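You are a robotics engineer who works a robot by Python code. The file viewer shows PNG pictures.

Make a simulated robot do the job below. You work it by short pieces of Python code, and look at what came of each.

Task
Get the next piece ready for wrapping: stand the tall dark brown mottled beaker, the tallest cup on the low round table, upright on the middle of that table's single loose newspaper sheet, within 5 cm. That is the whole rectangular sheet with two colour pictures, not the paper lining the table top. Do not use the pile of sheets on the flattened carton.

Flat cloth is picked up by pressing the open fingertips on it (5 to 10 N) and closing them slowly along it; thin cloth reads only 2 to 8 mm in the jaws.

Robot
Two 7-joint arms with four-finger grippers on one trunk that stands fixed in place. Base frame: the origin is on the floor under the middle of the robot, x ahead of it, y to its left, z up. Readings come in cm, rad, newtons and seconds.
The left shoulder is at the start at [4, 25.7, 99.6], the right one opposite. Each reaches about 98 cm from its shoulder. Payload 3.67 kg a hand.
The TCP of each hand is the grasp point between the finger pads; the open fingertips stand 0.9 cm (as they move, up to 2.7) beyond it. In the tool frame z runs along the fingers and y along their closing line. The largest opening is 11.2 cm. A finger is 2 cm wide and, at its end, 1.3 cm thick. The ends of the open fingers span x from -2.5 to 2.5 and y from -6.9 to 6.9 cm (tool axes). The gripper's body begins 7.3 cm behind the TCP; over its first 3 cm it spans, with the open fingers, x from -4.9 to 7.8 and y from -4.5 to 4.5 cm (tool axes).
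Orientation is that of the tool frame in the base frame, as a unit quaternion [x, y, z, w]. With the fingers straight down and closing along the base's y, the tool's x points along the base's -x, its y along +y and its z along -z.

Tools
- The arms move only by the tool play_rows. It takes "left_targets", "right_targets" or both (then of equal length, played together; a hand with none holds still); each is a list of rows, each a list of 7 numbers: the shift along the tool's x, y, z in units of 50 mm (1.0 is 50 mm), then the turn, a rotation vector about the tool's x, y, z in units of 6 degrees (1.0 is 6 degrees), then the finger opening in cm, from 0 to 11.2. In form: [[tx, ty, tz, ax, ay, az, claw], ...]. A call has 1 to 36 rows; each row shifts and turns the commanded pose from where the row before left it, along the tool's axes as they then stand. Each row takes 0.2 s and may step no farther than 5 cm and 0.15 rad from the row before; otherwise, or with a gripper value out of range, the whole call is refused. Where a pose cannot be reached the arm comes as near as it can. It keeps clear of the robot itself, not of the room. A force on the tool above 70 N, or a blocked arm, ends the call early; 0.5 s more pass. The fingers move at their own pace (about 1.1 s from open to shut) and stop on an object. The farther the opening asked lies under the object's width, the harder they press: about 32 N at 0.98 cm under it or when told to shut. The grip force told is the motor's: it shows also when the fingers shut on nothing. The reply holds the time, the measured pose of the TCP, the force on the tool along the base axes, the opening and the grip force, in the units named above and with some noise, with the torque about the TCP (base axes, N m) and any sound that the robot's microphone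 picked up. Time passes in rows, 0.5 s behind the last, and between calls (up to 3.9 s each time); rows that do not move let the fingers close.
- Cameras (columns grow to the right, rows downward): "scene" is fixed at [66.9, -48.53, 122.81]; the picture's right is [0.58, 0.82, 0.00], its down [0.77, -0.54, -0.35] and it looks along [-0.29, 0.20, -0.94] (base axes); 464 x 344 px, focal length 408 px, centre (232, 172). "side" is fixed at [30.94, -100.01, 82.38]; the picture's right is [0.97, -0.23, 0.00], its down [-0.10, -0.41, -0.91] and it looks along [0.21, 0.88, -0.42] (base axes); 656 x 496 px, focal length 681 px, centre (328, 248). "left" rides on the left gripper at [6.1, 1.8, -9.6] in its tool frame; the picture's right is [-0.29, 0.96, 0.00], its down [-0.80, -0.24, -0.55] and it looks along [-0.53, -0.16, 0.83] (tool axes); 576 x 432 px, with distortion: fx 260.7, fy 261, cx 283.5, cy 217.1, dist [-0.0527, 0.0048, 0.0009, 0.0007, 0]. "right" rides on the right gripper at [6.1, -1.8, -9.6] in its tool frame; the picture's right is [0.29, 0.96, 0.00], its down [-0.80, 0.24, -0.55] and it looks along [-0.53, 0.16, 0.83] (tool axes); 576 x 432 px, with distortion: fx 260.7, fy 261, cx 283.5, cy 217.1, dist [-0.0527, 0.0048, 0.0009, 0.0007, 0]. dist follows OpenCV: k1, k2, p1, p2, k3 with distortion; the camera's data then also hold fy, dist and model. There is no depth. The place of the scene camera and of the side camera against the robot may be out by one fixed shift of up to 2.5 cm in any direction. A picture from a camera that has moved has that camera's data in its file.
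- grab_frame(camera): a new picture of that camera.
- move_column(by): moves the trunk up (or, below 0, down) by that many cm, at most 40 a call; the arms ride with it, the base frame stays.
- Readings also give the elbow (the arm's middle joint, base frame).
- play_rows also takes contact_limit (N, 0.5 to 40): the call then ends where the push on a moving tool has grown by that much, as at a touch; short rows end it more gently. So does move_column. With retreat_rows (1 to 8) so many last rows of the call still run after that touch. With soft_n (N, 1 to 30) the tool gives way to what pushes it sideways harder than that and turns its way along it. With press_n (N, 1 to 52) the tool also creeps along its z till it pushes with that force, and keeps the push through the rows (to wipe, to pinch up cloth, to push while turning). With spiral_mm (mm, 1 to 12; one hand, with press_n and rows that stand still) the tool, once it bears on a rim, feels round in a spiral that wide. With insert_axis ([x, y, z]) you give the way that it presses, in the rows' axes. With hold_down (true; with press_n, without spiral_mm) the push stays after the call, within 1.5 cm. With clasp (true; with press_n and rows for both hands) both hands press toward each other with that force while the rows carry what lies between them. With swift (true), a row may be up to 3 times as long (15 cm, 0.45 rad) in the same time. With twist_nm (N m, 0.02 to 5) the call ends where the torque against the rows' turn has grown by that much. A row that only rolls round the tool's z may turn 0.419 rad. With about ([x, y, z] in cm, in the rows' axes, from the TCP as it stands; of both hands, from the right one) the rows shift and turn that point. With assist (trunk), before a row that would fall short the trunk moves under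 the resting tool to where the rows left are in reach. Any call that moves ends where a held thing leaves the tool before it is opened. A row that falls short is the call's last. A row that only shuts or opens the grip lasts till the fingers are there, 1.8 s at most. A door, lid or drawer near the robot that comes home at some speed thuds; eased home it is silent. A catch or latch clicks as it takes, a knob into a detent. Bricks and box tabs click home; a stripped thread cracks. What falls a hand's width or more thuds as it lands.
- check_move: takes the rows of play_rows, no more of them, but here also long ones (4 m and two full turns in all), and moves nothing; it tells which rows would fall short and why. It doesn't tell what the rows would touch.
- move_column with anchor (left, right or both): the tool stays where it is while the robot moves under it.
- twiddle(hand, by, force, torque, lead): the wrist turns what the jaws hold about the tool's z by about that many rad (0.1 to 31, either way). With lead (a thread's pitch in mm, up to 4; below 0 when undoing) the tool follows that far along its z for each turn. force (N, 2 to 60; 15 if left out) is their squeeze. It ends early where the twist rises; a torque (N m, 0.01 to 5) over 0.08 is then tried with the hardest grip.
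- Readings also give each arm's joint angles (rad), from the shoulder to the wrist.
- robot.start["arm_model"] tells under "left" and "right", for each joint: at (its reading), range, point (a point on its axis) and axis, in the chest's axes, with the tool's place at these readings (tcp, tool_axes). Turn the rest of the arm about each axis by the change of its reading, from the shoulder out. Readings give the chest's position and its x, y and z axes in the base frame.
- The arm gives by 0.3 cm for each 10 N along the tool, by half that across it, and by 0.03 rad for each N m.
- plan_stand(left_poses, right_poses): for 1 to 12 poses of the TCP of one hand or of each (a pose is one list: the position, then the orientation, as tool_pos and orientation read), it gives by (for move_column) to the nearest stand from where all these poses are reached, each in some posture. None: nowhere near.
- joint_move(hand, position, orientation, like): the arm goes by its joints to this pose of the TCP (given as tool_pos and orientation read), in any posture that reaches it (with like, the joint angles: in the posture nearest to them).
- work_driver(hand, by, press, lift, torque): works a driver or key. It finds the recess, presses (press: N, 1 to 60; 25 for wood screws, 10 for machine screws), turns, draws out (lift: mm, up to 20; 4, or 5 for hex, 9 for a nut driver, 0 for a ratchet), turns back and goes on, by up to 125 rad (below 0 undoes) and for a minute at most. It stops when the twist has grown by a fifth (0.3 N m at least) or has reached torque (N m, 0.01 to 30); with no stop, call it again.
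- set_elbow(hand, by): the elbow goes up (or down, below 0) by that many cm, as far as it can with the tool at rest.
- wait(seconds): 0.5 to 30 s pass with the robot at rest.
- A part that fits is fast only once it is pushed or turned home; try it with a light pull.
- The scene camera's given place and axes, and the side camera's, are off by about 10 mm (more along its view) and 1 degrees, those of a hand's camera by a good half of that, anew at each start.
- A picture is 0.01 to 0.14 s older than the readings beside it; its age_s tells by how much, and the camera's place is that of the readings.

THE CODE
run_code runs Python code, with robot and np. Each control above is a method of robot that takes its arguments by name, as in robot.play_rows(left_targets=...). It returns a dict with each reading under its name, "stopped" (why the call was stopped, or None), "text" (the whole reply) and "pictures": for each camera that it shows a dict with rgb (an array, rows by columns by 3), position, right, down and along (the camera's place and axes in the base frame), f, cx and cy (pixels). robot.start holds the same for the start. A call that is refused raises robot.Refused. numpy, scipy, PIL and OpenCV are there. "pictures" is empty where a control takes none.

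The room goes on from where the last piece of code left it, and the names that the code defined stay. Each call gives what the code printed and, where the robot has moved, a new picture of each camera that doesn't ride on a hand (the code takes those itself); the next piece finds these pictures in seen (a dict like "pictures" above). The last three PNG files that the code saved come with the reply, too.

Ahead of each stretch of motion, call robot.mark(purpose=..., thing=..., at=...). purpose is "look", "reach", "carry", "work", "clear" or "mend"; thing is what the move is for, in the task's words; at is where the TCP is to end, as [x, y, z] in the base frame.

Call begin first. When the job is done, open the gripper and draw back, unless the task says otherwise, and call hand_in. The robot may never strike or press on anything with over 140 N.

Request:
begin()

```text
The code runs in /workdir/runs/start0.
time: 0.0
left_tool_pos: [35.24, -0.94, 59.64]
left_orientation: [0.0, 1.0, 0.0, -0.001]
left_ft_force: [0.7, 0.4, 0.5]
left_torque: [0.04, 0.02, 0.0]
left_grip_width: 11.17
left_finger_force: 0.0
left_joint angles: [0.344, 0.265, -0.951, 2.063, 0.478, -2.009, 1.122]
left_elbow: [17.62, 32.41, 67.71]
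right_tool_pos: [28.6, -41.96, 64.18]
right_orientation: [0.0, 1.0, 0.001, -0.001]
right_ft_force: [0.1, -0.4, 0.1]
right_torque: [-0.01, -0.02, 0.01]
right_grip_width: 11.21
right_finger_force: 0.1
right_joint angles: [-0.848, 0.89, 0.597, 2.445, 1.019, -1.677, 0.38]
right_elbow: [-9.93, -54.11, 83.85]
trunk travel left (down, up): [-11.7, 39.7]
chest position: [0.21, -0.18, 99.46]
chest axes: [[1.0, -0.0002, -0.0022], [0.0002, 1.0, 0.0017], [0.0022, -0.0017, 1.0]]
at 0 s; pictures: scene, side
```

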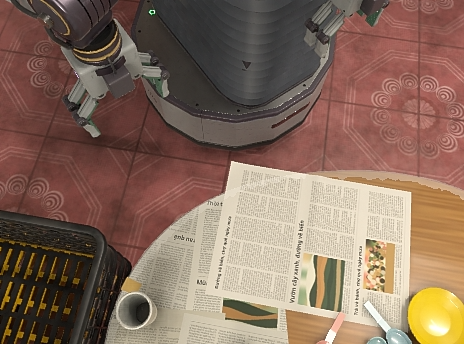

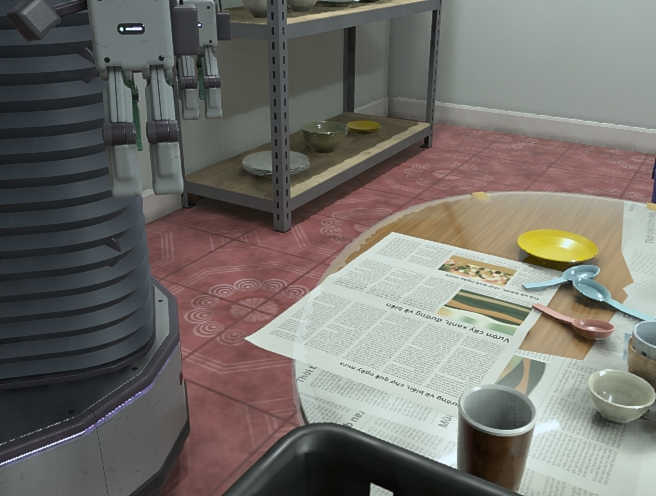

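```python
from PIL import Image
import cv2
print(robot.start.keys())
P=robot.start['pictures']
for k,v in P.items():
    print(k,{a:b for a,b in v.items() if a!='rgb'})
def save(p,name,s=2,crop=None):
    im=Image.fromarray(np.asarray(p['rgb']).astype('uint8'))
    if crop: im=im.crop(crop)
    im=im.resize((int(im.width*s),int(im.height*s)),Image.LANCZOS); im.save(name)
save(P['scene'],'scene.png',3)
L=robot.grab_frame(camera='left'); R=robot.grab_frame(camera='right')
print(L.keys())
save(L['pictures']['left'],'l.png'); save(R['pictures']['right'],'r.png')
print(robot.start['arm_model'])
```

```text
dict_keys(['stopped', 'text', 'time', 'left_tool_pos', 'left_orientation', 'left_ft_force', 'left_torque', 'left_grip_width', 'left_finger_force', 'left_joint angles', 'left_elbow', 'right_tool_pos', 'right_orientation', 'right_ft_force', 'right_torque', 'right_grip_width', 'right_finger_force', 'right_joint angles', 'right_elbow', 'trunk travel left (down, up)', 'chest position', 'chest axes', 'pictures', 'arm_model'])
scene {'position': array([ 66.9 , -48.53, 122.81]), 'right': array([0.5751, 0.8181, 0.    ]), 'down': array([ 0.7651, -0.5378, -0.3542]), 'along': array([-0.2898,  0.2037, -0.9352]), 'f': 408.2, 'cx': 232.0, 'cy': 172.0, 'age_s': 0.069}
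right {'position': array([ 22.48, -43.88,  73.78]), 'right': array([-0.2873,  0.9578,  0.0028]), 'down': array([0.799 , 0.2381, 0.5522]), 'along': array([ 0.5283,  0.1609, -0.8338]), 'f': 260.7, 'cx': 283.5, 'cy': 217.1, 'fy': 261.0, 'dist': array([-0.0527,  0.0048,  0.0009,  0.0007,  0.    ]), 'model': 'radial', 'age_s': 0.02}
left {'position': array([29.14,  1.09, 69.28]), 'right': array([2.896e-01, 9.572e-01, 5.000e-04]), 'down': array([ 0.7975, -0.2416,  0.5529]), 'along': array([ 0.5293, -0.1598, -0.8332]), 'f': 260.7, 'cx': 283.5, 'cy': 217.1, 'fy': 261.0, 'dist': array([-0.0527,  0.0048,  0.0009,  0.0007,  0.    ]), 'model': 'radial', 'age_s': 0.025}
side {'position': array([  30.94, -100.01,   82.38]), 'right': array([ 0.9727, -0.2319,  0.    ]), 'down': array([-0.0978, -0.4102, -0.9067]), 'along': array([ 0.2103,  0.882 , -0.4217]), 'f': 681.4, 'cx': 328.0, 'cy': 248.0, 'age_s': 0.09}
dict_keys(['stopped', 'text', 'taken', 'pictures'])
{'left': {'at': [0.34331, 0.26494, -0.95051, 2.06333, 0.47839, -2.00887, 1.12225], 'range': [[-1.15192, 2.96706], [-0.40143, 2.56563], [-2.56563, 2.56563], [0.03491, 2.51327], [-2.86234, 2.86234], [-2.00713, 2.00713], [-3.00197, 3.00197]], 'point': [[3.78, 18.28, 0.07], [3.78, 25.82, 0.06], [7.22, 28.57, -9.52], [17.27, 32.43, -31.88], [24.15, 21.55, -29.01], [34.77, -0.59, -17.4], [34.79, -0.6, -22.9]], 'axis': [[0.0, -1.0, 0.0017], [0.9409, 0.0006, 0.3387], [-0.3269, -0.2604, 0.9085], [-0.7141, -0.5617, -0.4179], [-0.391, 0.8151, -0.4275], [-0.9012, -0.4334, -0.002], [-0.0034, 0.0024, 1.0]], 'slides': [False, False, False, False, False, False, False], 'tcp': [34.84, -0.64, -39.55], 'tool_axes': [[-1.0, 0.0003, -0.0034], [0.0003, 1.0, -0.0024], [0.0034, -0.0024, -1.0]]}, 'right': {'at': [-0.84753, 0.89012, 0.5976, 2.44521, 1.01875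, -1.67779, 0.38048], 'range': [[-1.15192, 2.96706], [-0.40143, 2.56563], [-2.56563, 2.56563], [0.03491, 2.51327], [-2.86234, 2.86234], [-2.00713, 2.00713], [-3.00197, 3.00197]], 'point': [[3.78, -17.94, 0.13], [3.78, -25.49, 0.14], [-1.19, -33.69, -4.25], [-9.94, -53.97, -15.55], [3.06, -51.75, -15.83], [28.13, -41.71, -12.86], [28.15, -41.73, -18.36]], 'axis': [[0.0, -1.0, 0.0017], [-0.6636, 0.0013, 0.7481], [-0.4708, -0.7779, -0.4163], [0.1073, -0.5188, 0.8481], [0.9229, 0.3693, 0.1091], [0.3712, -0.9286, 0.0034], [0.0035, -0.0023, -1.0]], 'slides': [False, False, False, False, False, False, False], 'tcp': [28.21, -41.76, -35.01], 'tool_axes': [[-1.0, 0.0002, -0.0035], [0.0003, 1.0, -0.0023], [0.0035, -0.0023, -1.0]]}}
at 0 s; pictures: scene.png, l.png, r.png
```

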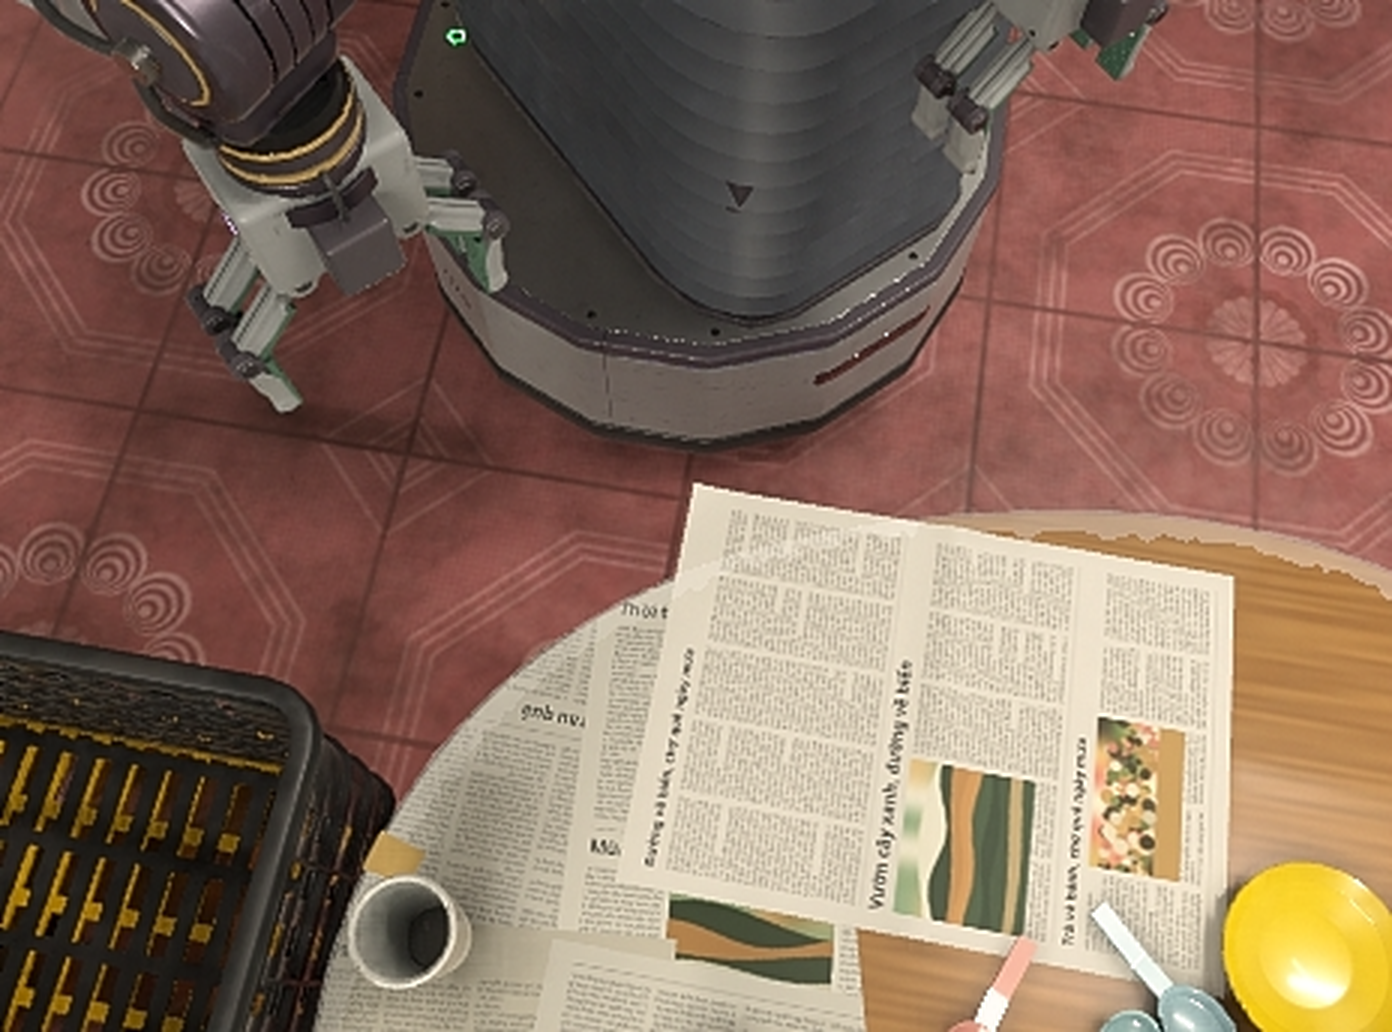

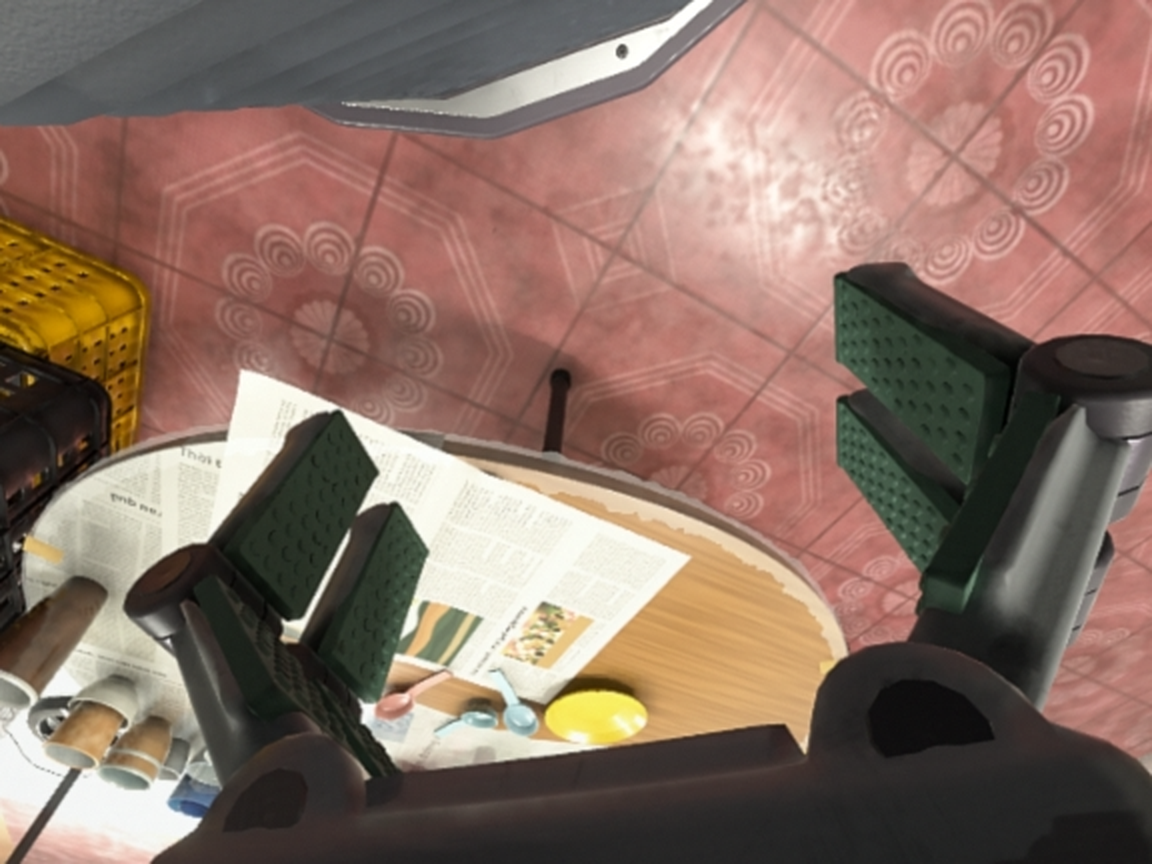

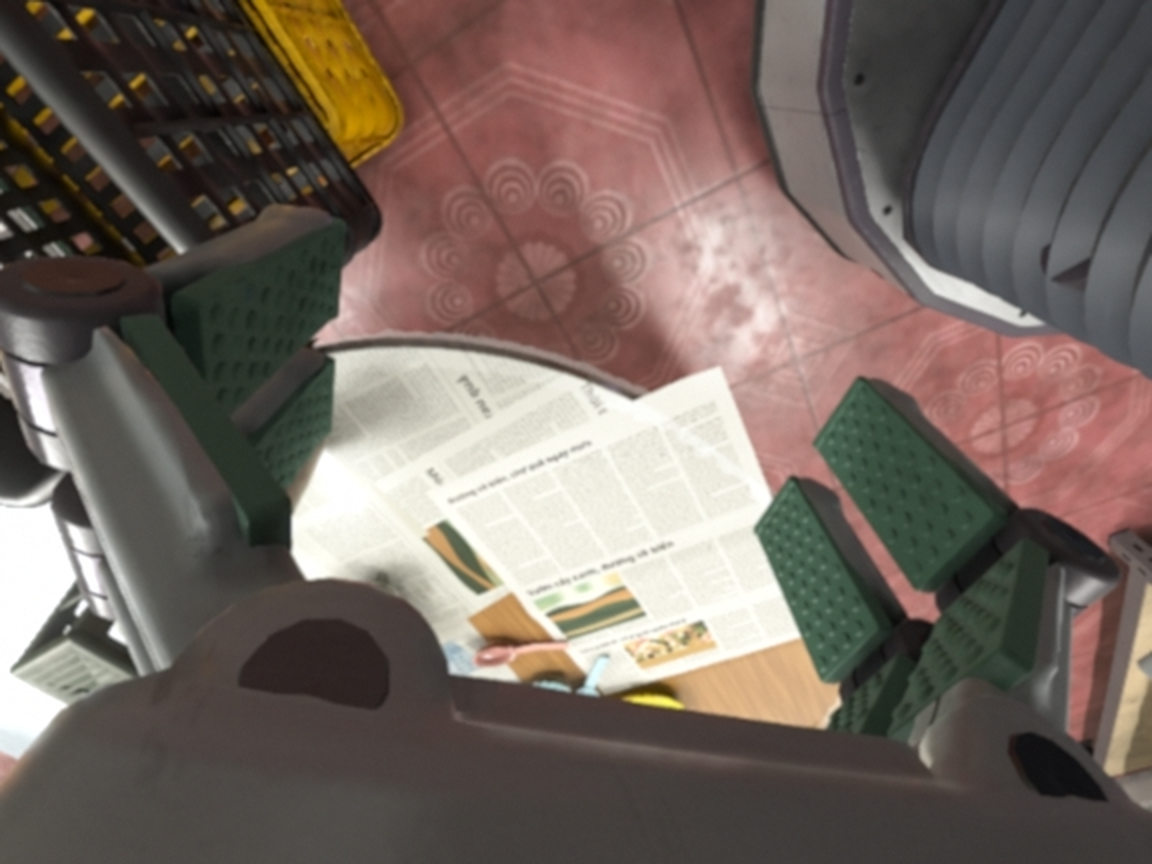

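```python
PL=L['pictures']['left']; PR=R['pictures']['right']
save(P['side'],'side.png',3,(230,170,656,496))
save(PL,'l.png',6,(0,250,160,432))
save(P['scene'],'scene.png',10,(90,260,190,344))
```

```text
at 0 s; pictures: side.png, l.png, scene.png
```

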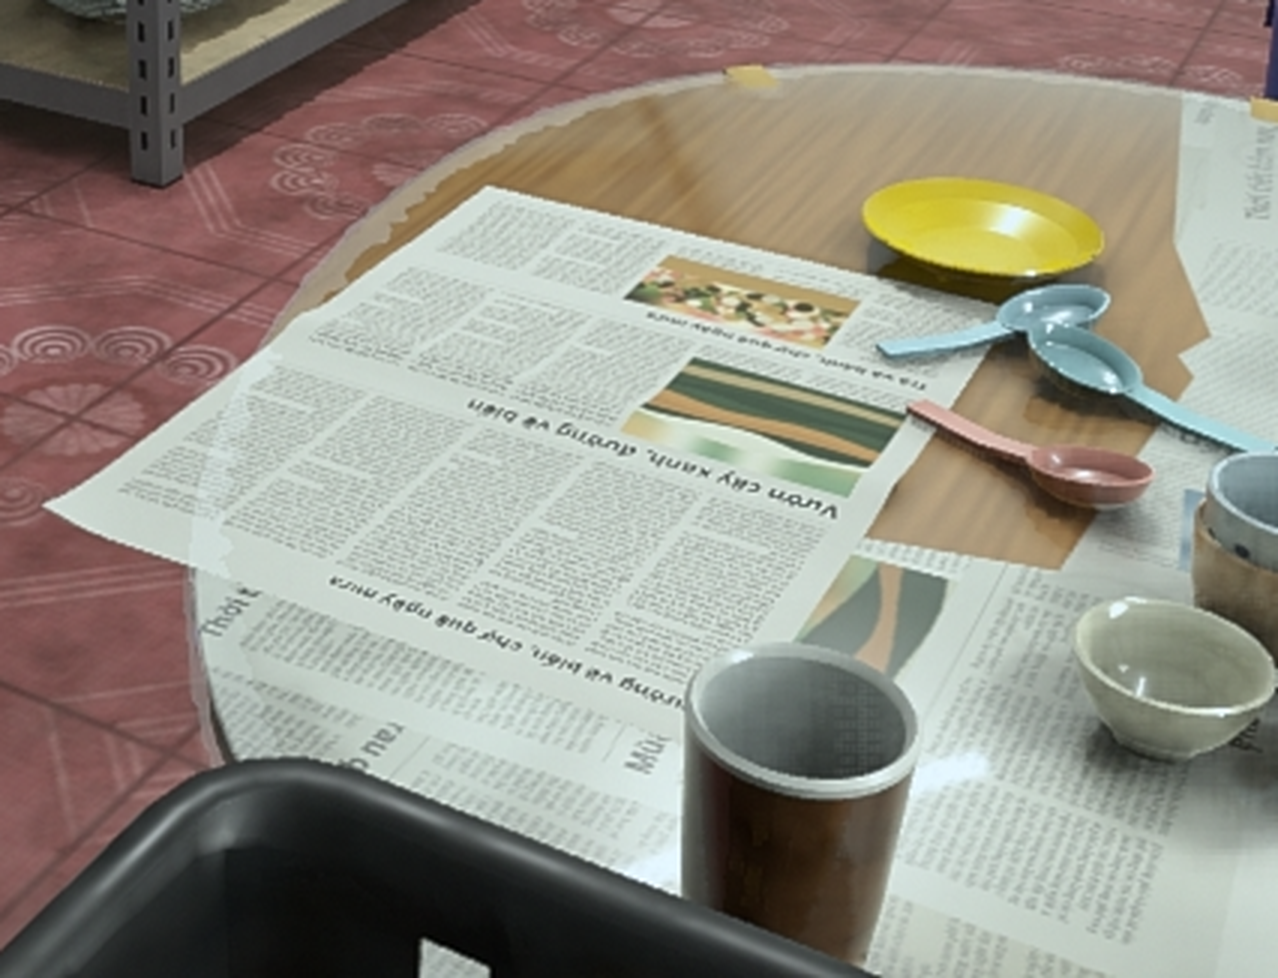

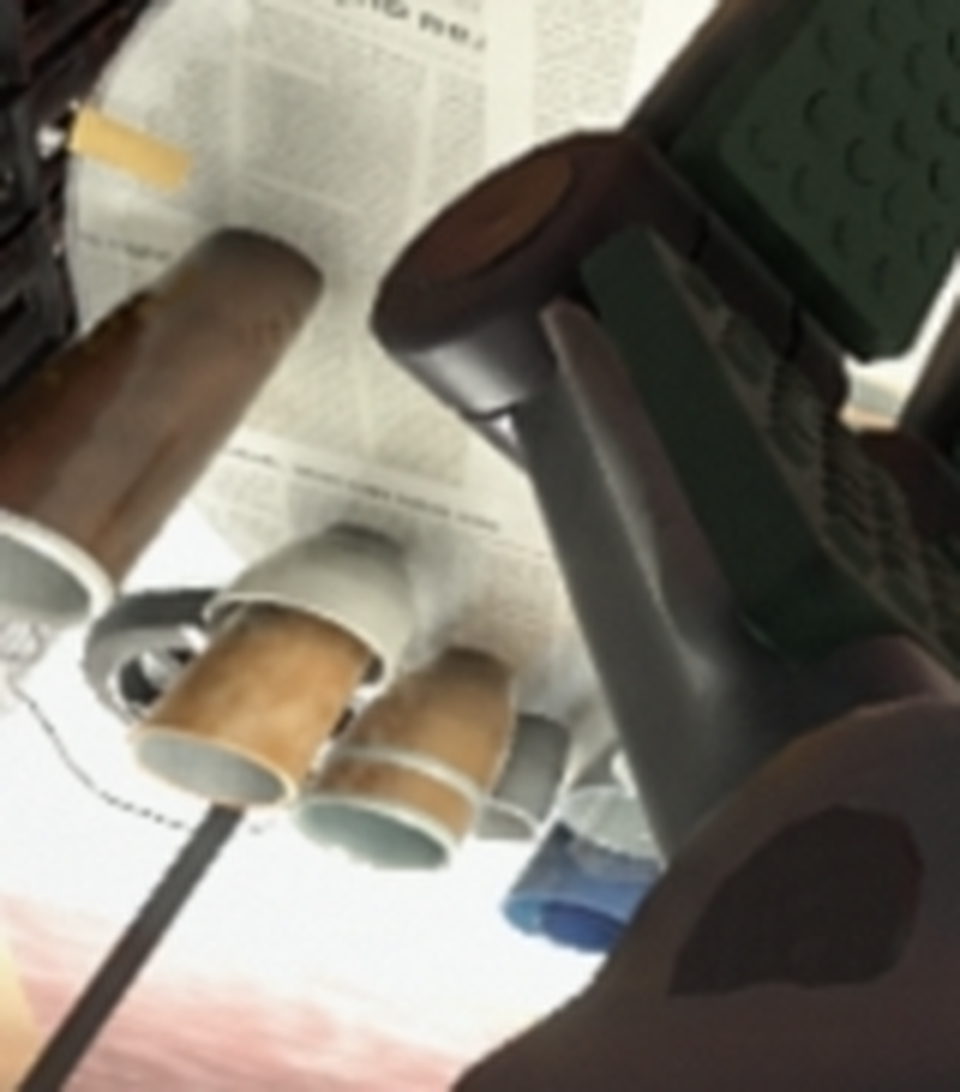

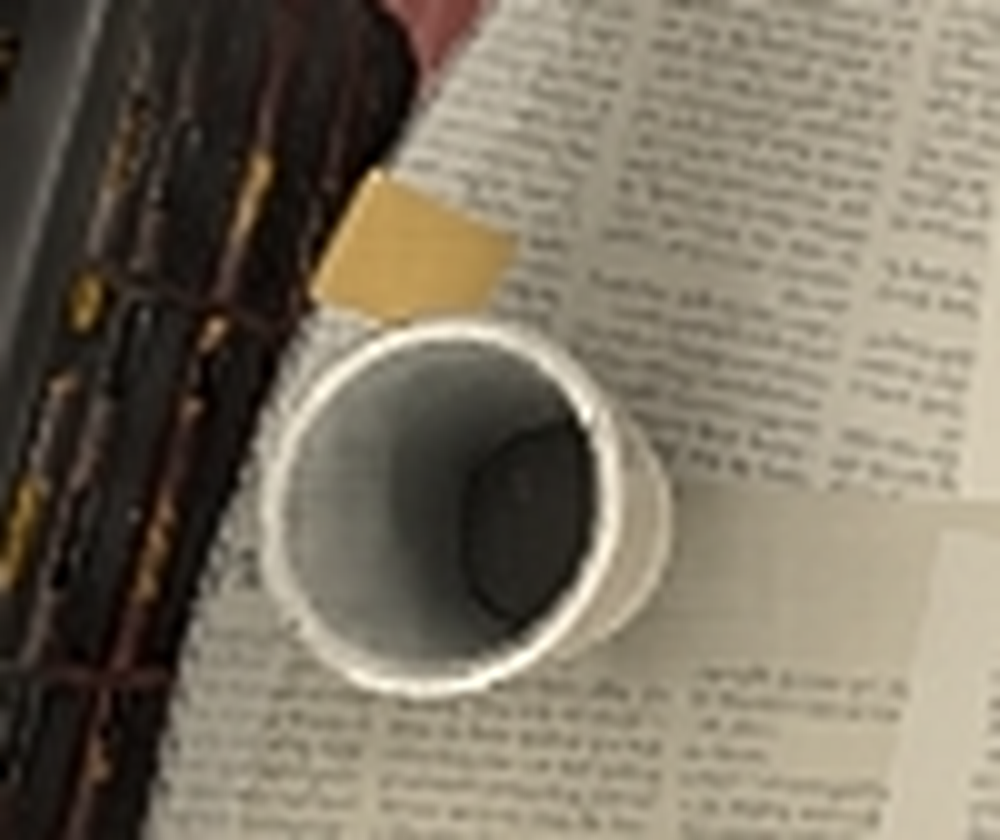

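```python
from scipy.spatial.transform import Rotation as Rot
from scipy.optimize import least_squares
def ray(p,u,v):
    if 'dist' in p:
        K=np.array([[p['f'],0,p['cx']],[0,p['fy'],p['cy']],[0,0,1.]])
        x,y=cv2.undistortPoints(np.array([[[u,v]]],float),K,np.array(p['dist'],float))[0,0]
    else: x,y=(u-p['cx'])/p['f'],(v-p['cy'])/p['f']
    d=x*np.array(p['right'])+y*np.array(p['down'])+np.array(p['along'])
    return np.array(p['position'],float),d/np.linalg.norm(d)
def proj(p,X):
    X=np.atleast_2d(X)-np.array(p['position'])
    c=np.stack([X@p['right'],X@p['down'],X@p['along']],1)
    x,y=c[:,0]/c[:,2],c[:,1]/c[:,2]
    if 'dist' in p:
        k1,k2,p1,p2,k3=p['dist']; r=x*x+y*y; g=1+k1*r+k2*r*r+k3*r**3
        x,y=x*g+2*p1*x*y+p2*(r+2*x*x), y*g+p1*(r+2*y*y)+2*p2*x*y
    return np.stack([x*p['f']+p['cx'],y*p.get('fy',p['f'])+p['cy']],1)
def tri(obs):
    A=np.zeros((3,3));b=np.zeros(3);rs=[ray(*o) for o in obs]
    for o,d in rs:
        M=np.eye(3)-np.outer(d,d);A+=M;b+=M@o
    X=np.linalg.solve(A,b)
    return X.round(2),[round(float(np.linalg.norm(np.cross(X-o,d))),2) for o,d in rs]
def onz(p,u,v,z):
    o,d=ray(p,u,v); return o+d*(z-o[2])/d[2]
S=P['scene'];D=P['side']
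sc=lambda u,v:(S,u/3,v/3); sd=lambda u,v:(D,230+u/3,170+v/3); lf=lambda u,v:(PL,u/2,v/2); rt=lambda u,v:(PR,u/2,v/2)
F={'A':[sc(696,484),sd(45,505),lf(241,370),rt(720,367)],
'B':[sc(1234,577),sd(488,186),lf(691,556)],
'D':[sc(616,883),rt(429,492)],
'p1a':[sc(1099,716),sd(624,299),lf(540,601),rt(705,620)],
'p1b':[sc(1186,730),sd(669,255),lf(591,619),rt(718,646)],
'p1c':[sc(1179,882),sd(861,301),lf(549,669),rt(638,672)],
'p1d':[sc(1089,867),sd(831,349),lf(503,656),rt(622,646)],
'p2b':[sc(1036,781),sd(690,357),lf(484,617),rt(646,619)],
'p2a':[sc(911,757),sd(617,431),rt(620,572)],
'p2d':[sc(893,912),sd(849,497),rt(531,598)],
'rim':[(S,90+44.2,260+50.7),sd(801,718)],
}
for k,v in F.items(): print(k,tri(v), tri(v[:2]))
```

```text
A (array([ 37.61, -26.94,  35.59]), [1.05, 0.45, 0.7, 0.9]) (array([ 37.82, -28.17,  36.73]), [0.29, 0.29])
B (array([66.8 ,  1.35, 35.41]), [0.63, 0.38, 0.35]) (array([66.64,  0.62, 35.87]), [0.4, 0.4])
D (array([ 58.57, -48.43,  33.48]), [1.04, 1.04]) (array([ 58.57, -48.43,  33.48]), [1.04, 1.04])
p1a (array([ 68.66, -13.68,  35.15]), [0.9, 0.43, 0.37, 1.1]) (array([ 68.72, -14.67,  35.99]), [0.37, 0.37])
p1b (array([72.97, -9.53, 35.16]), [0.7, 0.47, 0.32, 0.95]) (array([ 73.03, -10.23,  35.9 ]), [0.38, 0.38])
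p1c (array([ 80.59, -16.9 ,  35.07]), [0.83, 0.6, 0.32, 0.51]) (array([ 80.29, -17.78,  36.05]), [0.5, 0.5])
p1d (array([ 76.49, -21.02,  34.95]), [1.02, 0.58, 0.54, 0.92]) (array([ 76.15, -22.28,  36.21]), [0.33, 0.33])
p2b (array([ 69.7 , -20.37,  35.17]), [0.93, 0.46, 0.29, 0.53]) (array([ 69.52, -21.31,  36.05]), [0.48, 0.48])
p2a (array([ 63.18, -26.46,  35.26]), [1.07, 0.6, 0.98]) (array([ 63.26, -27.56,  36.43]), [0.41, 0.41])
p2d (array([ 70.67, -34.22,  35.15]), [0.93, 0.85, 0.95]) (array([ 70.64, -35.02,  36.53]), [0.45, 0.45])
rim (array([ 54.6 , -60.73,  47.78]), [0.45, 0.45]) (array([ 54.6 , -60.73,  47.78]), [0.45, 0.45])
at 0 s; pictures: none, as the robot has not moved
```

```python
save(D,'side.png',5,(60,0,260,220))
save(S,'scene.png',6,(40,20,200,160))
save(S,'scene2.png',6,(0,190,200,344))
for h in ['left','right']:
    t=np.array(robot.start[h+'_tool_pos'])
    for dx in (-2.5,2.5):
        for dy in (-6.9,-5.6,5.6,6.9):
            X=t+[dx,dy,-0.9]; print(h,dx,dy,((proj(D,X)-[60,0])*5).round(0),((proj(S,X)-[40,20])*6).round(0))
```

```text
left -2.5 -6.9 [[610. 625.]] [[1580.  118.]]
left -2.5 -5.6 [[608. 613.]] [[1612.   99.]]
left -2.5 5.6 [[593. 521.]] [[1877.  -61.]]
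left -2.5 6.9 [[591. 511.]] [[1907.  -79.]]
left 2.5 -6.9 [[797. 614.]] [[1680.  225.]]
left 2.5 -5.6 [[793. 602.]] [[1712.  205.]]
left 2.5 5.6 [[760. 512.]] [[1979.   39.]]
left 2.5 6.9 [[756. 503.]] [[2009.   21.]]
right -2.5 -6.9 [[ 258. 1032.]] [[290. 550.]]
right -2.5 -5.6 [[ 262. 1002.]] [[332. 527.]]
right -2.5 5.6 [[290. 791.]] [[679. 328.]]
right -2.5 6.9 [[293. 771.]] [[718. 306.]]
right 2.5 -6.9 [[ 590. 1004.]] [[378. 685.]]
right 2.5 -5.6 [[587. 976.]] [[420. 660.]]
right 2.5 5.6 [[565. 773.]] [[772. 453.]]
right 2.5 6.9 [[563. 753.]] [[811. 430.]]
at 0 s; pictures: side.png, scene.png, scene2.png
```

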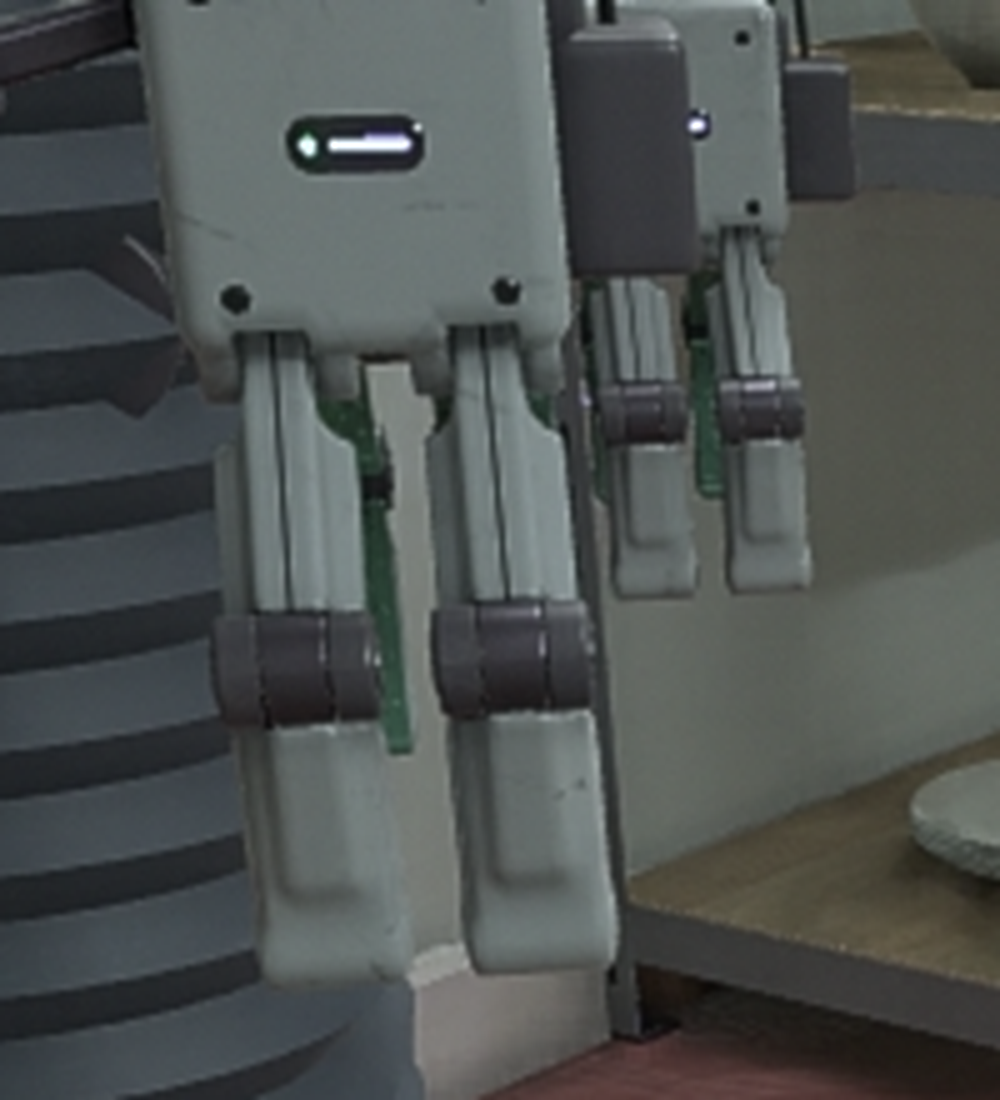

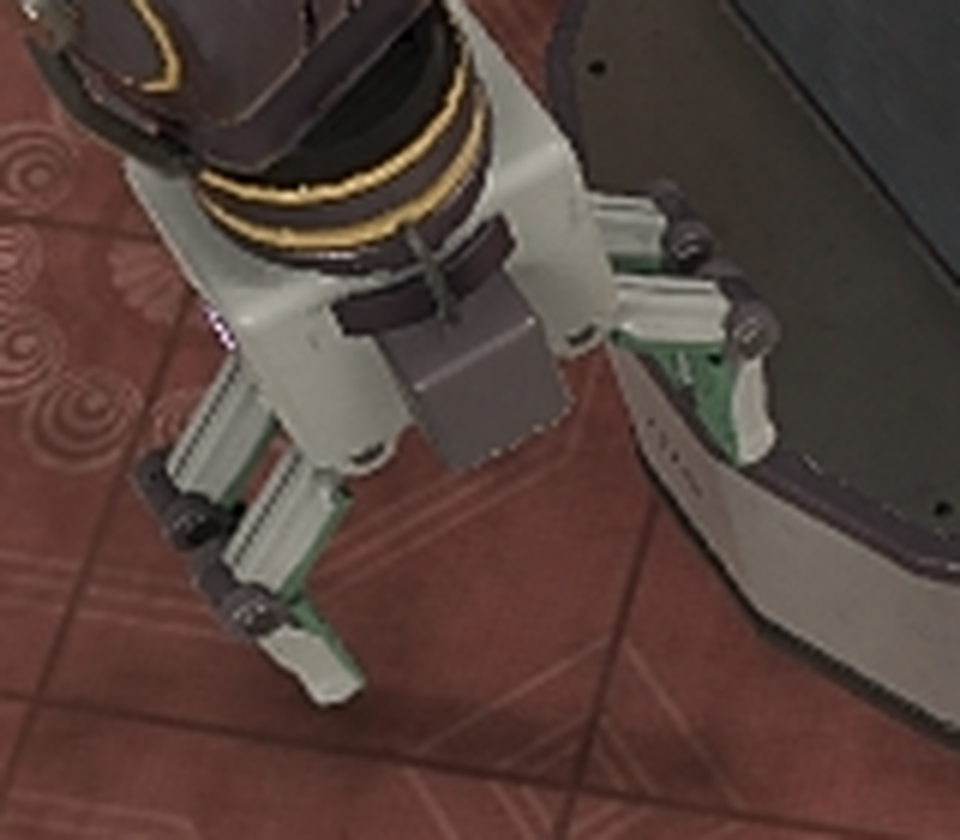

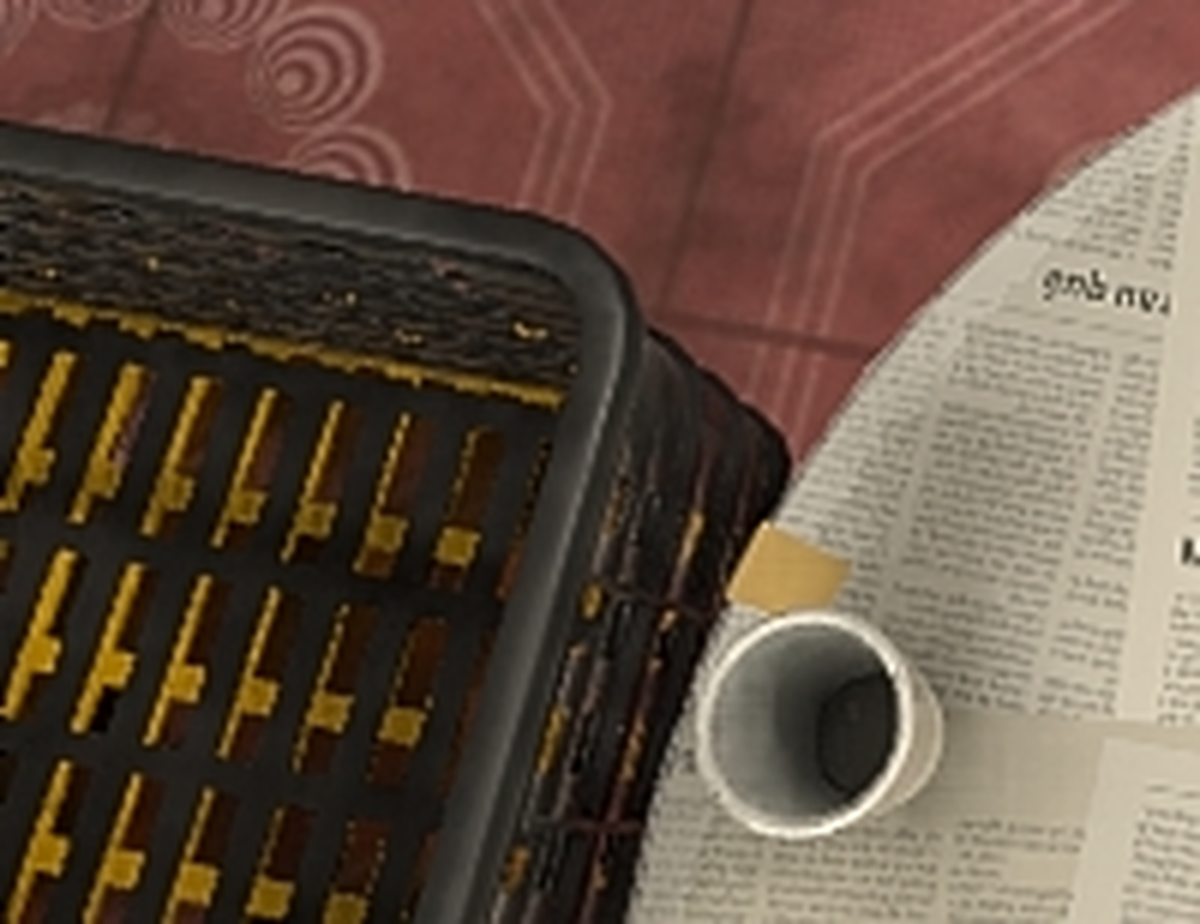

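```python
cams={'S':S,'D':D,'L':PL,'R':PR}
nm={id(v):k for k,v in cams.items()}
def adj(p,c):
    q=dict(p);Rm=Rot.from_rotvec(c[3:]).as_matrix()
    q['position']=np.array(p['position'])+c[:3]
    for a in('right','down','along'): q[a]=Rm@np.array(p[a])
    return q
tl=np.array(robot.start['left_tool_pos']);tr=np.array(robot.start['right_tool_pos'])
known=[('D',tr+[-2.6,-6.3,-.9],(60+262/5,988/5)),('D',tr+[2.6,-6.3,-.9],(60+615/5,968/5)),
('D',tl+[-2.6,-6.3,-.9],(60+615/5,598/5)),('D',tl+[2.6,-6.3,-.9],(60+810/5,590/5)),
('S',tr+[2.6,-5.6,-.9],(40+364/6,20+686/6)),('S',tr+[2.6,5.6,-.9],(40+737/6,20+463/6))]
F['tape']=[(S,90+52,260+24),(PL,192/6,250+155/6)]
F['floor1']=[sc(360,742),]
F.pop('floor1')
keys=list(F); flat=[k for k in keys if k not in('A','rim')]
x0=np.concatenate([np.zeros(27),[35.]]+[tri(F[k])[0] for k in keys])
def unpack(x):
    sh=x[24:27];C={}
    for i,k in enumerate(cams):
        c=x[6*i:6*i+6].copy()
        if k in'SD': c[:3]+=sh
        C[k]=adj(cams[k],c)
    return C,{k:x[28+3*i:31+3*i] for i,k in enumerate(keys)}
def res(x):
    C,X=unpack(x);r=[]
    for i,k in enumerate(cams):
        s=1 if k in'SD' else .55
        r+=list(x[6*i:6*i+3]/(.7*s))+list(x[6*i+3:6*i+6]/(.012*s))
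    r+=list(x[24:27]/1.3)
    for k in keys:
        for p,u,v in F[k]: r+=list((proj(C[nm[id(p)]],X[k])[0]-[u,v])/.8)
        if k in flat: r.append((X[k][2]-x[27])/.1)
    for c,Xk,uv in known: r+=list((proj(C[c],Xk)[0]-uv)/1.5)
    return np.array(r)
sol=least_squares(res,x0,loss='soft_l1');C,X=unpack(sol.x)
print(sol.x[:28].round(3),sol.cost)
for k in keys: print(k,X[k].round(2))
h=sol.x[27]
A_,B_,D_=X['A'],X['B'],X['D']
print('sides',np.linalg.norm(A_-B_),np.linalg.norm(A_-D_),'mid',(B_+D_)/2)
z=X['rim'][2]
print('rim dia',np.linalg.norm(onz(C['D'],230+684/3,170+712/3,z)-onz(C['D'],230+919/3,170+722/3,z)), np.linalg.norm(onz(C['S'],90+26.2,260+51,z)-onz(C['S'],90+62.2,260+50,z)))
print('base near',onz(C['L'],270/6,250+235/6,h),onz(C['L'],325/6,250+280/6,h),onz(C['L'],210/6,250+237/6,h))
print('crate corner',tri([(C['S'],590/6,190+260/6),(C['D'],230+270/3,170+780/3)]))
for zz in (55,58,60,62):
    print(zz,onz(C['S'],640/6,190+340/6,zz).round(1),onz(C['S'],480/6,190+900/6,zz).round(1),onz(C['D'],230+360/3,170+772/3,zz).round(1),onz(C['D'],230+860/3,170+972/3,zz).round(1))
print('bowl',onz(C['D'],230+1165/3,170+735/3,h))
```

```text
[-1.3300e-01  2.1200e-01 -8.7300e-01  7.0000e-03  5.0000e-03 -3.0000e-03
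  1.0000e-02  1.0000e-03  3.1400e-01  3.0000e-03 -0.0000e+00 -2.0000e-03
 -6.2200e-01 -1.7000e-02  6.3000e-02 -5.0000e-03  3.0000e-03 -3.0000e-03
  3.9200e-01 -1.6000e-01  1.8400e-01 -4.0000e-03 -5.0000e-03  3.0000e-03
 -4.4200e-01  8.3500e-01 -1.2340e+00  3.5529e+01] 20.732685646055998
A [ 37.37 -26.74  35.84]
B [66.03  1.34 35.51]
D [ 57.81 -47.62  35.51]
p1a [ 68.02 -13.85  35.53]
p1b [72.22 -9.71 35.54]
p1c [ 79.54 -16.93  35.53]
p1d [ 75.56 -21.14  35.5 ]
p2b [ 68.89 -20.38  35.53]
p2a [ 62.76 -26.2   35.56]
p2d [ 70.02 -33.83  35.58]
rim [ 54.13 -59.2   46.62]
tape [ 48.78 -57.06  35.51]
sides 40.12711569332655 29.216151749450106 mid [ 61.91696512 -23.13734874  35.50863931]
rim dia 6.235494780600765 6.172732597707216
base near [ 52.57462556 -57.39866429  35.52899741] [ 54.97981341 -57.24292996  35.52899741] [ 52.07163093 -59.72442709  35.52899741]
crate corner (array([ 39.24, -57.96,  46.69]), [0.57, 0.57])
55 [ 44.5 -56.5  55. ] [ 54.5 -66.5  55. ] [ 39.3 -68.3  55. ] [ 46.3 -75.4  55. ]
58 [ 45.5 -56.1  58. ] [ 55.  -65.7  58. ] [ 38.3 -71.8  58. ] [ 44.5 -78.1  58. ]
60 [ 46.2 -55.9  60. ] [ 55.4 -65.1  60. ] [ 37.6 -74.1  60. ] [ 43.3 -79.9  60. ]
62 [ 46.8 -55.6  62. ] [ 55.7 -64.5  62. ] [ 36.9 -76.5  62. ] [ 42.1 -81.7  62. ]
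bowl [ 73.61441733 -50.31166915  35.52899741]
at 0 s; pictures: none, as the robot has not moved
```

```python
for zz in (46,47,48):
    print(zz,onz(C['S'],640/6,190+340/6,zz).round(1),onz(C['S'],480/6,190+900/6,zz).round(1),onz(C['D'],230+360/3,170+772/3,zz).round(1),onz(C['D'],230+860/3,170+972/3,zz).round(1))
def down(yaw): return Rot.from_euler('z',yaw,degrees=True)*Rot.from_quat([0,1,0,0])
def mkrows(p0,R0,poses,claw):
    rows=[];p=np.array(p0,float);Rc=R0
    for i,(q,Rq) in enumerate(poses):
        c=claw[i] if hasattr(claw,'__len__') else claw
        rows.append([float(a) for a in list(Rc.inv().apply(np.array(q)-p)/5)+list(np.degrees((Rc.inv()*Rq).as_rotvec())/6)+[c]])
        p=np.array(q,float);Rc=Rq
    return rows
from math import comb
def curve(pts,R0,R1,n):
    pts=np.array(pts,float);m=len(pts)-1
    T=np.linspace(0,1,400);Bz=sum(comb(m,k)*(T**k*(1-T)**(m-k))[:,None]*pts[k] for k in range(m+1))
    s=np.r_[0,np.cumsum(np.linalg.norm(np.diff(Bz,axis=0),axis=1))];s/=s[-1]
    rv=(R0.inv()*R1).as_rotvec();out=[]
    for i in range(1,n+1):
        t=i/n;a=3*t*t-2*t**3
        out.append((np.array([np.interp(a,s,Bz[:,j]) for j in range(3)]),R0*Rot.from_rotvec(rv*a)))
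    return out
def pose(r): return np.array(r['right_tool_pos'],float),Rot.from_quat(r['right_orientation'])
p0,R0=pose(robot.start);Rg=down(42)
pre=np.array([54.1,-59.2,54.])
rows=mkrows(p0,R0,curve([p0,[52,-58,63],pre],R0,Rg,14),11.2)
more=mkrows(pre,Rg,[([54.1,-59.2,45],Rg),([54.1,-59.2,53],Rg),([61.9,-23.1,53],Rg),([61.9,-23.1,44.5],Rg)],11.2)
print(robot.check_move(right_targets=rows+more)['text'])
```

```text
46 [ 41.5 -57.8  46. ] [ 52.8 -69.2  46. ] [ 42.2 -57.8  46. ] [ 51.7 -67.3  46. ]
47 [ 41.8 -57.6  47. ] [ 53.  -68.9  47. ] [ 41.9 -59.   47. ] [ 51.1 -68.2  47. ]
48 [ 42.2 -57.5  48. ] [ 53.2 -68.6  48. ] [ 41.6 -60.1  48. ] [ 50.5 -69.1  48. ]
every row is in reach
at 0 s; pictures: scene, side
```

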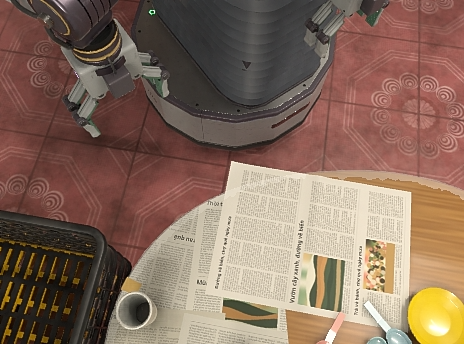

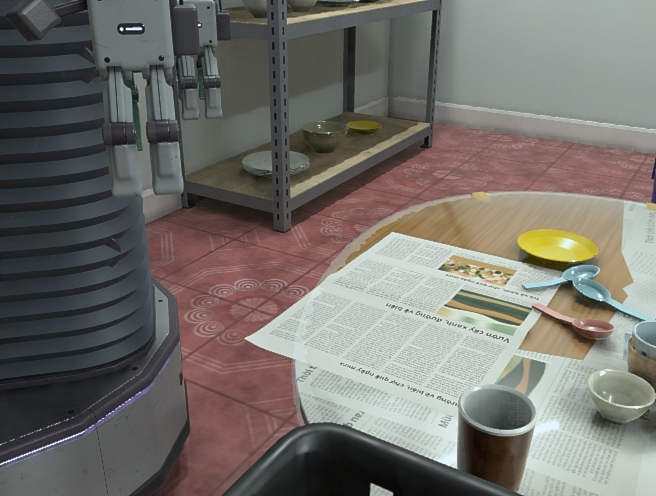

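```python
robot.mark(purpose='reach',thing='tall dark brown mottled beaker',at=pre.tolist())
r=robot.play_rows(right_targets=rows);print(r['text'])
H=robot.grab_frame(camera='right')['pictures']['right']
def overlay(p,name,circles,s=2):
    im=cv2.resize(np.asarray(p['rgb']).astype('uint8'),None,fx=s,fy=s,interpolation=cv2.INTER_CUBIC)
    a=np.linspace(0,2*np.pi,36)
    for c,rad in circles:
        for u,v in proj(p,np.array(c)+rad*np.stack([np.cos(a),np.sin(a),0*a],1)): cv2.circle(im,(int(u*s),int(v*s)),1,(255,0,0),-1)
    Image.fromarray(im).save(name)
overlay(H,'r.png',[(X['rim'],3.1),([54.1,-59.2,h],2.2)])
```

```text
time: 3.8
left_tool_pos: [35.22, -0.95, 59.62]
left_orientation: [0.0, 1.0, 0.0, -0.001]
left_ft_force: [-0.7, 0.5, 0.0]
left_torque: [0.0, -0.01, 0.03]
left_grip_width: 11.17
left_finger_force: 0.0
left_joint angles: [0.342, 0.265, -0.951, 2.065, 0.476, -2.009, 1.124]
left_elbow: [17.62, 32.41, 67.71]
right_tool_pos: [54.15, -59.32, 54.0]
right_orientation: [-0.359, 0.933, 0.0, -0.001]
right_ft_force: [0.1, 1.5, -0.5]
right_torque: [0.0, 0.0, 0.0]
right_grip_width: 11.21
right_finger_force: 0.0
right_joint angles: [0.375, 0.983, -0.367, 1.276, 1.026, -1.482, -0.787]
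right_elbow: [14.36, -54.14, 81.48]
right joints allow a turn about the tool's z of: [4.712, -2.269]
trunk travel left (down, up): [-11.7, 39.7]
chest position: [0.43, -0.19, 99.51]
chest axes: [[1.0, 0.0001, -0.0035], [-0.0001, 1.0, 0.0021], [0.0035, -0.0021, 1.0]]
at 4 s; pictures: scene, side, r.png
```

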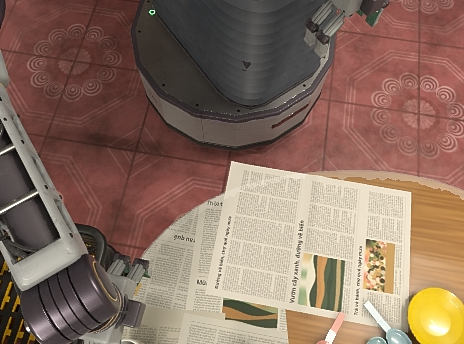

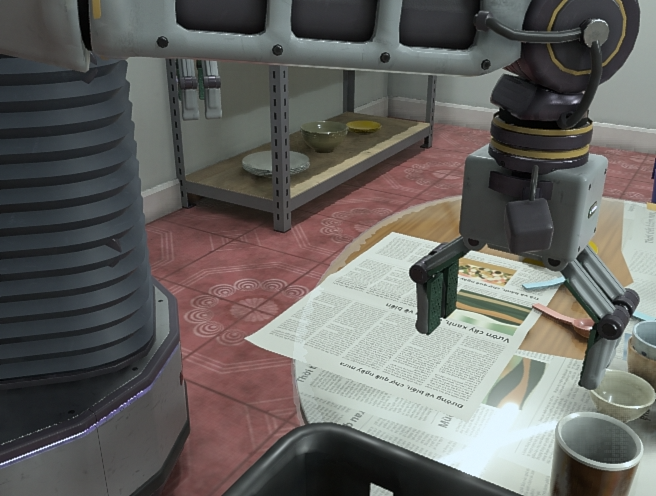

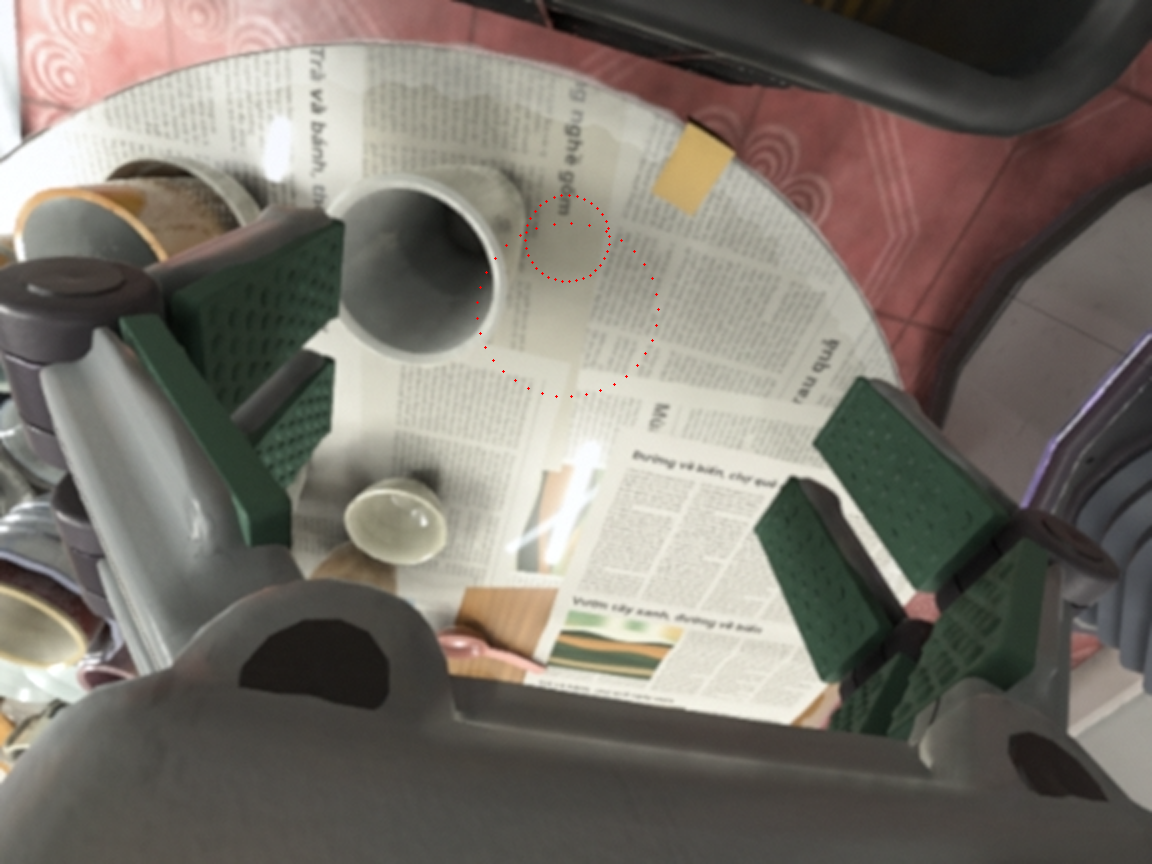

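```python
print(r['stopped'])
D2=robot.grab_frame(camera='side')['pictures']['side']
H2=robot.grab_frame(camera='right')['pictures']['right']
L2=robot.grab_frame(camera='left')['pictures']['left']
save(D2,'side.png',5,(456,320,656,496))
save(H2,'r.png',4,(0,30,300,250))
save(L2,'l.png',6,(0,250,160,432))
```

```text
None
at 4 s; pictures: side.png, r.png, l.png
```

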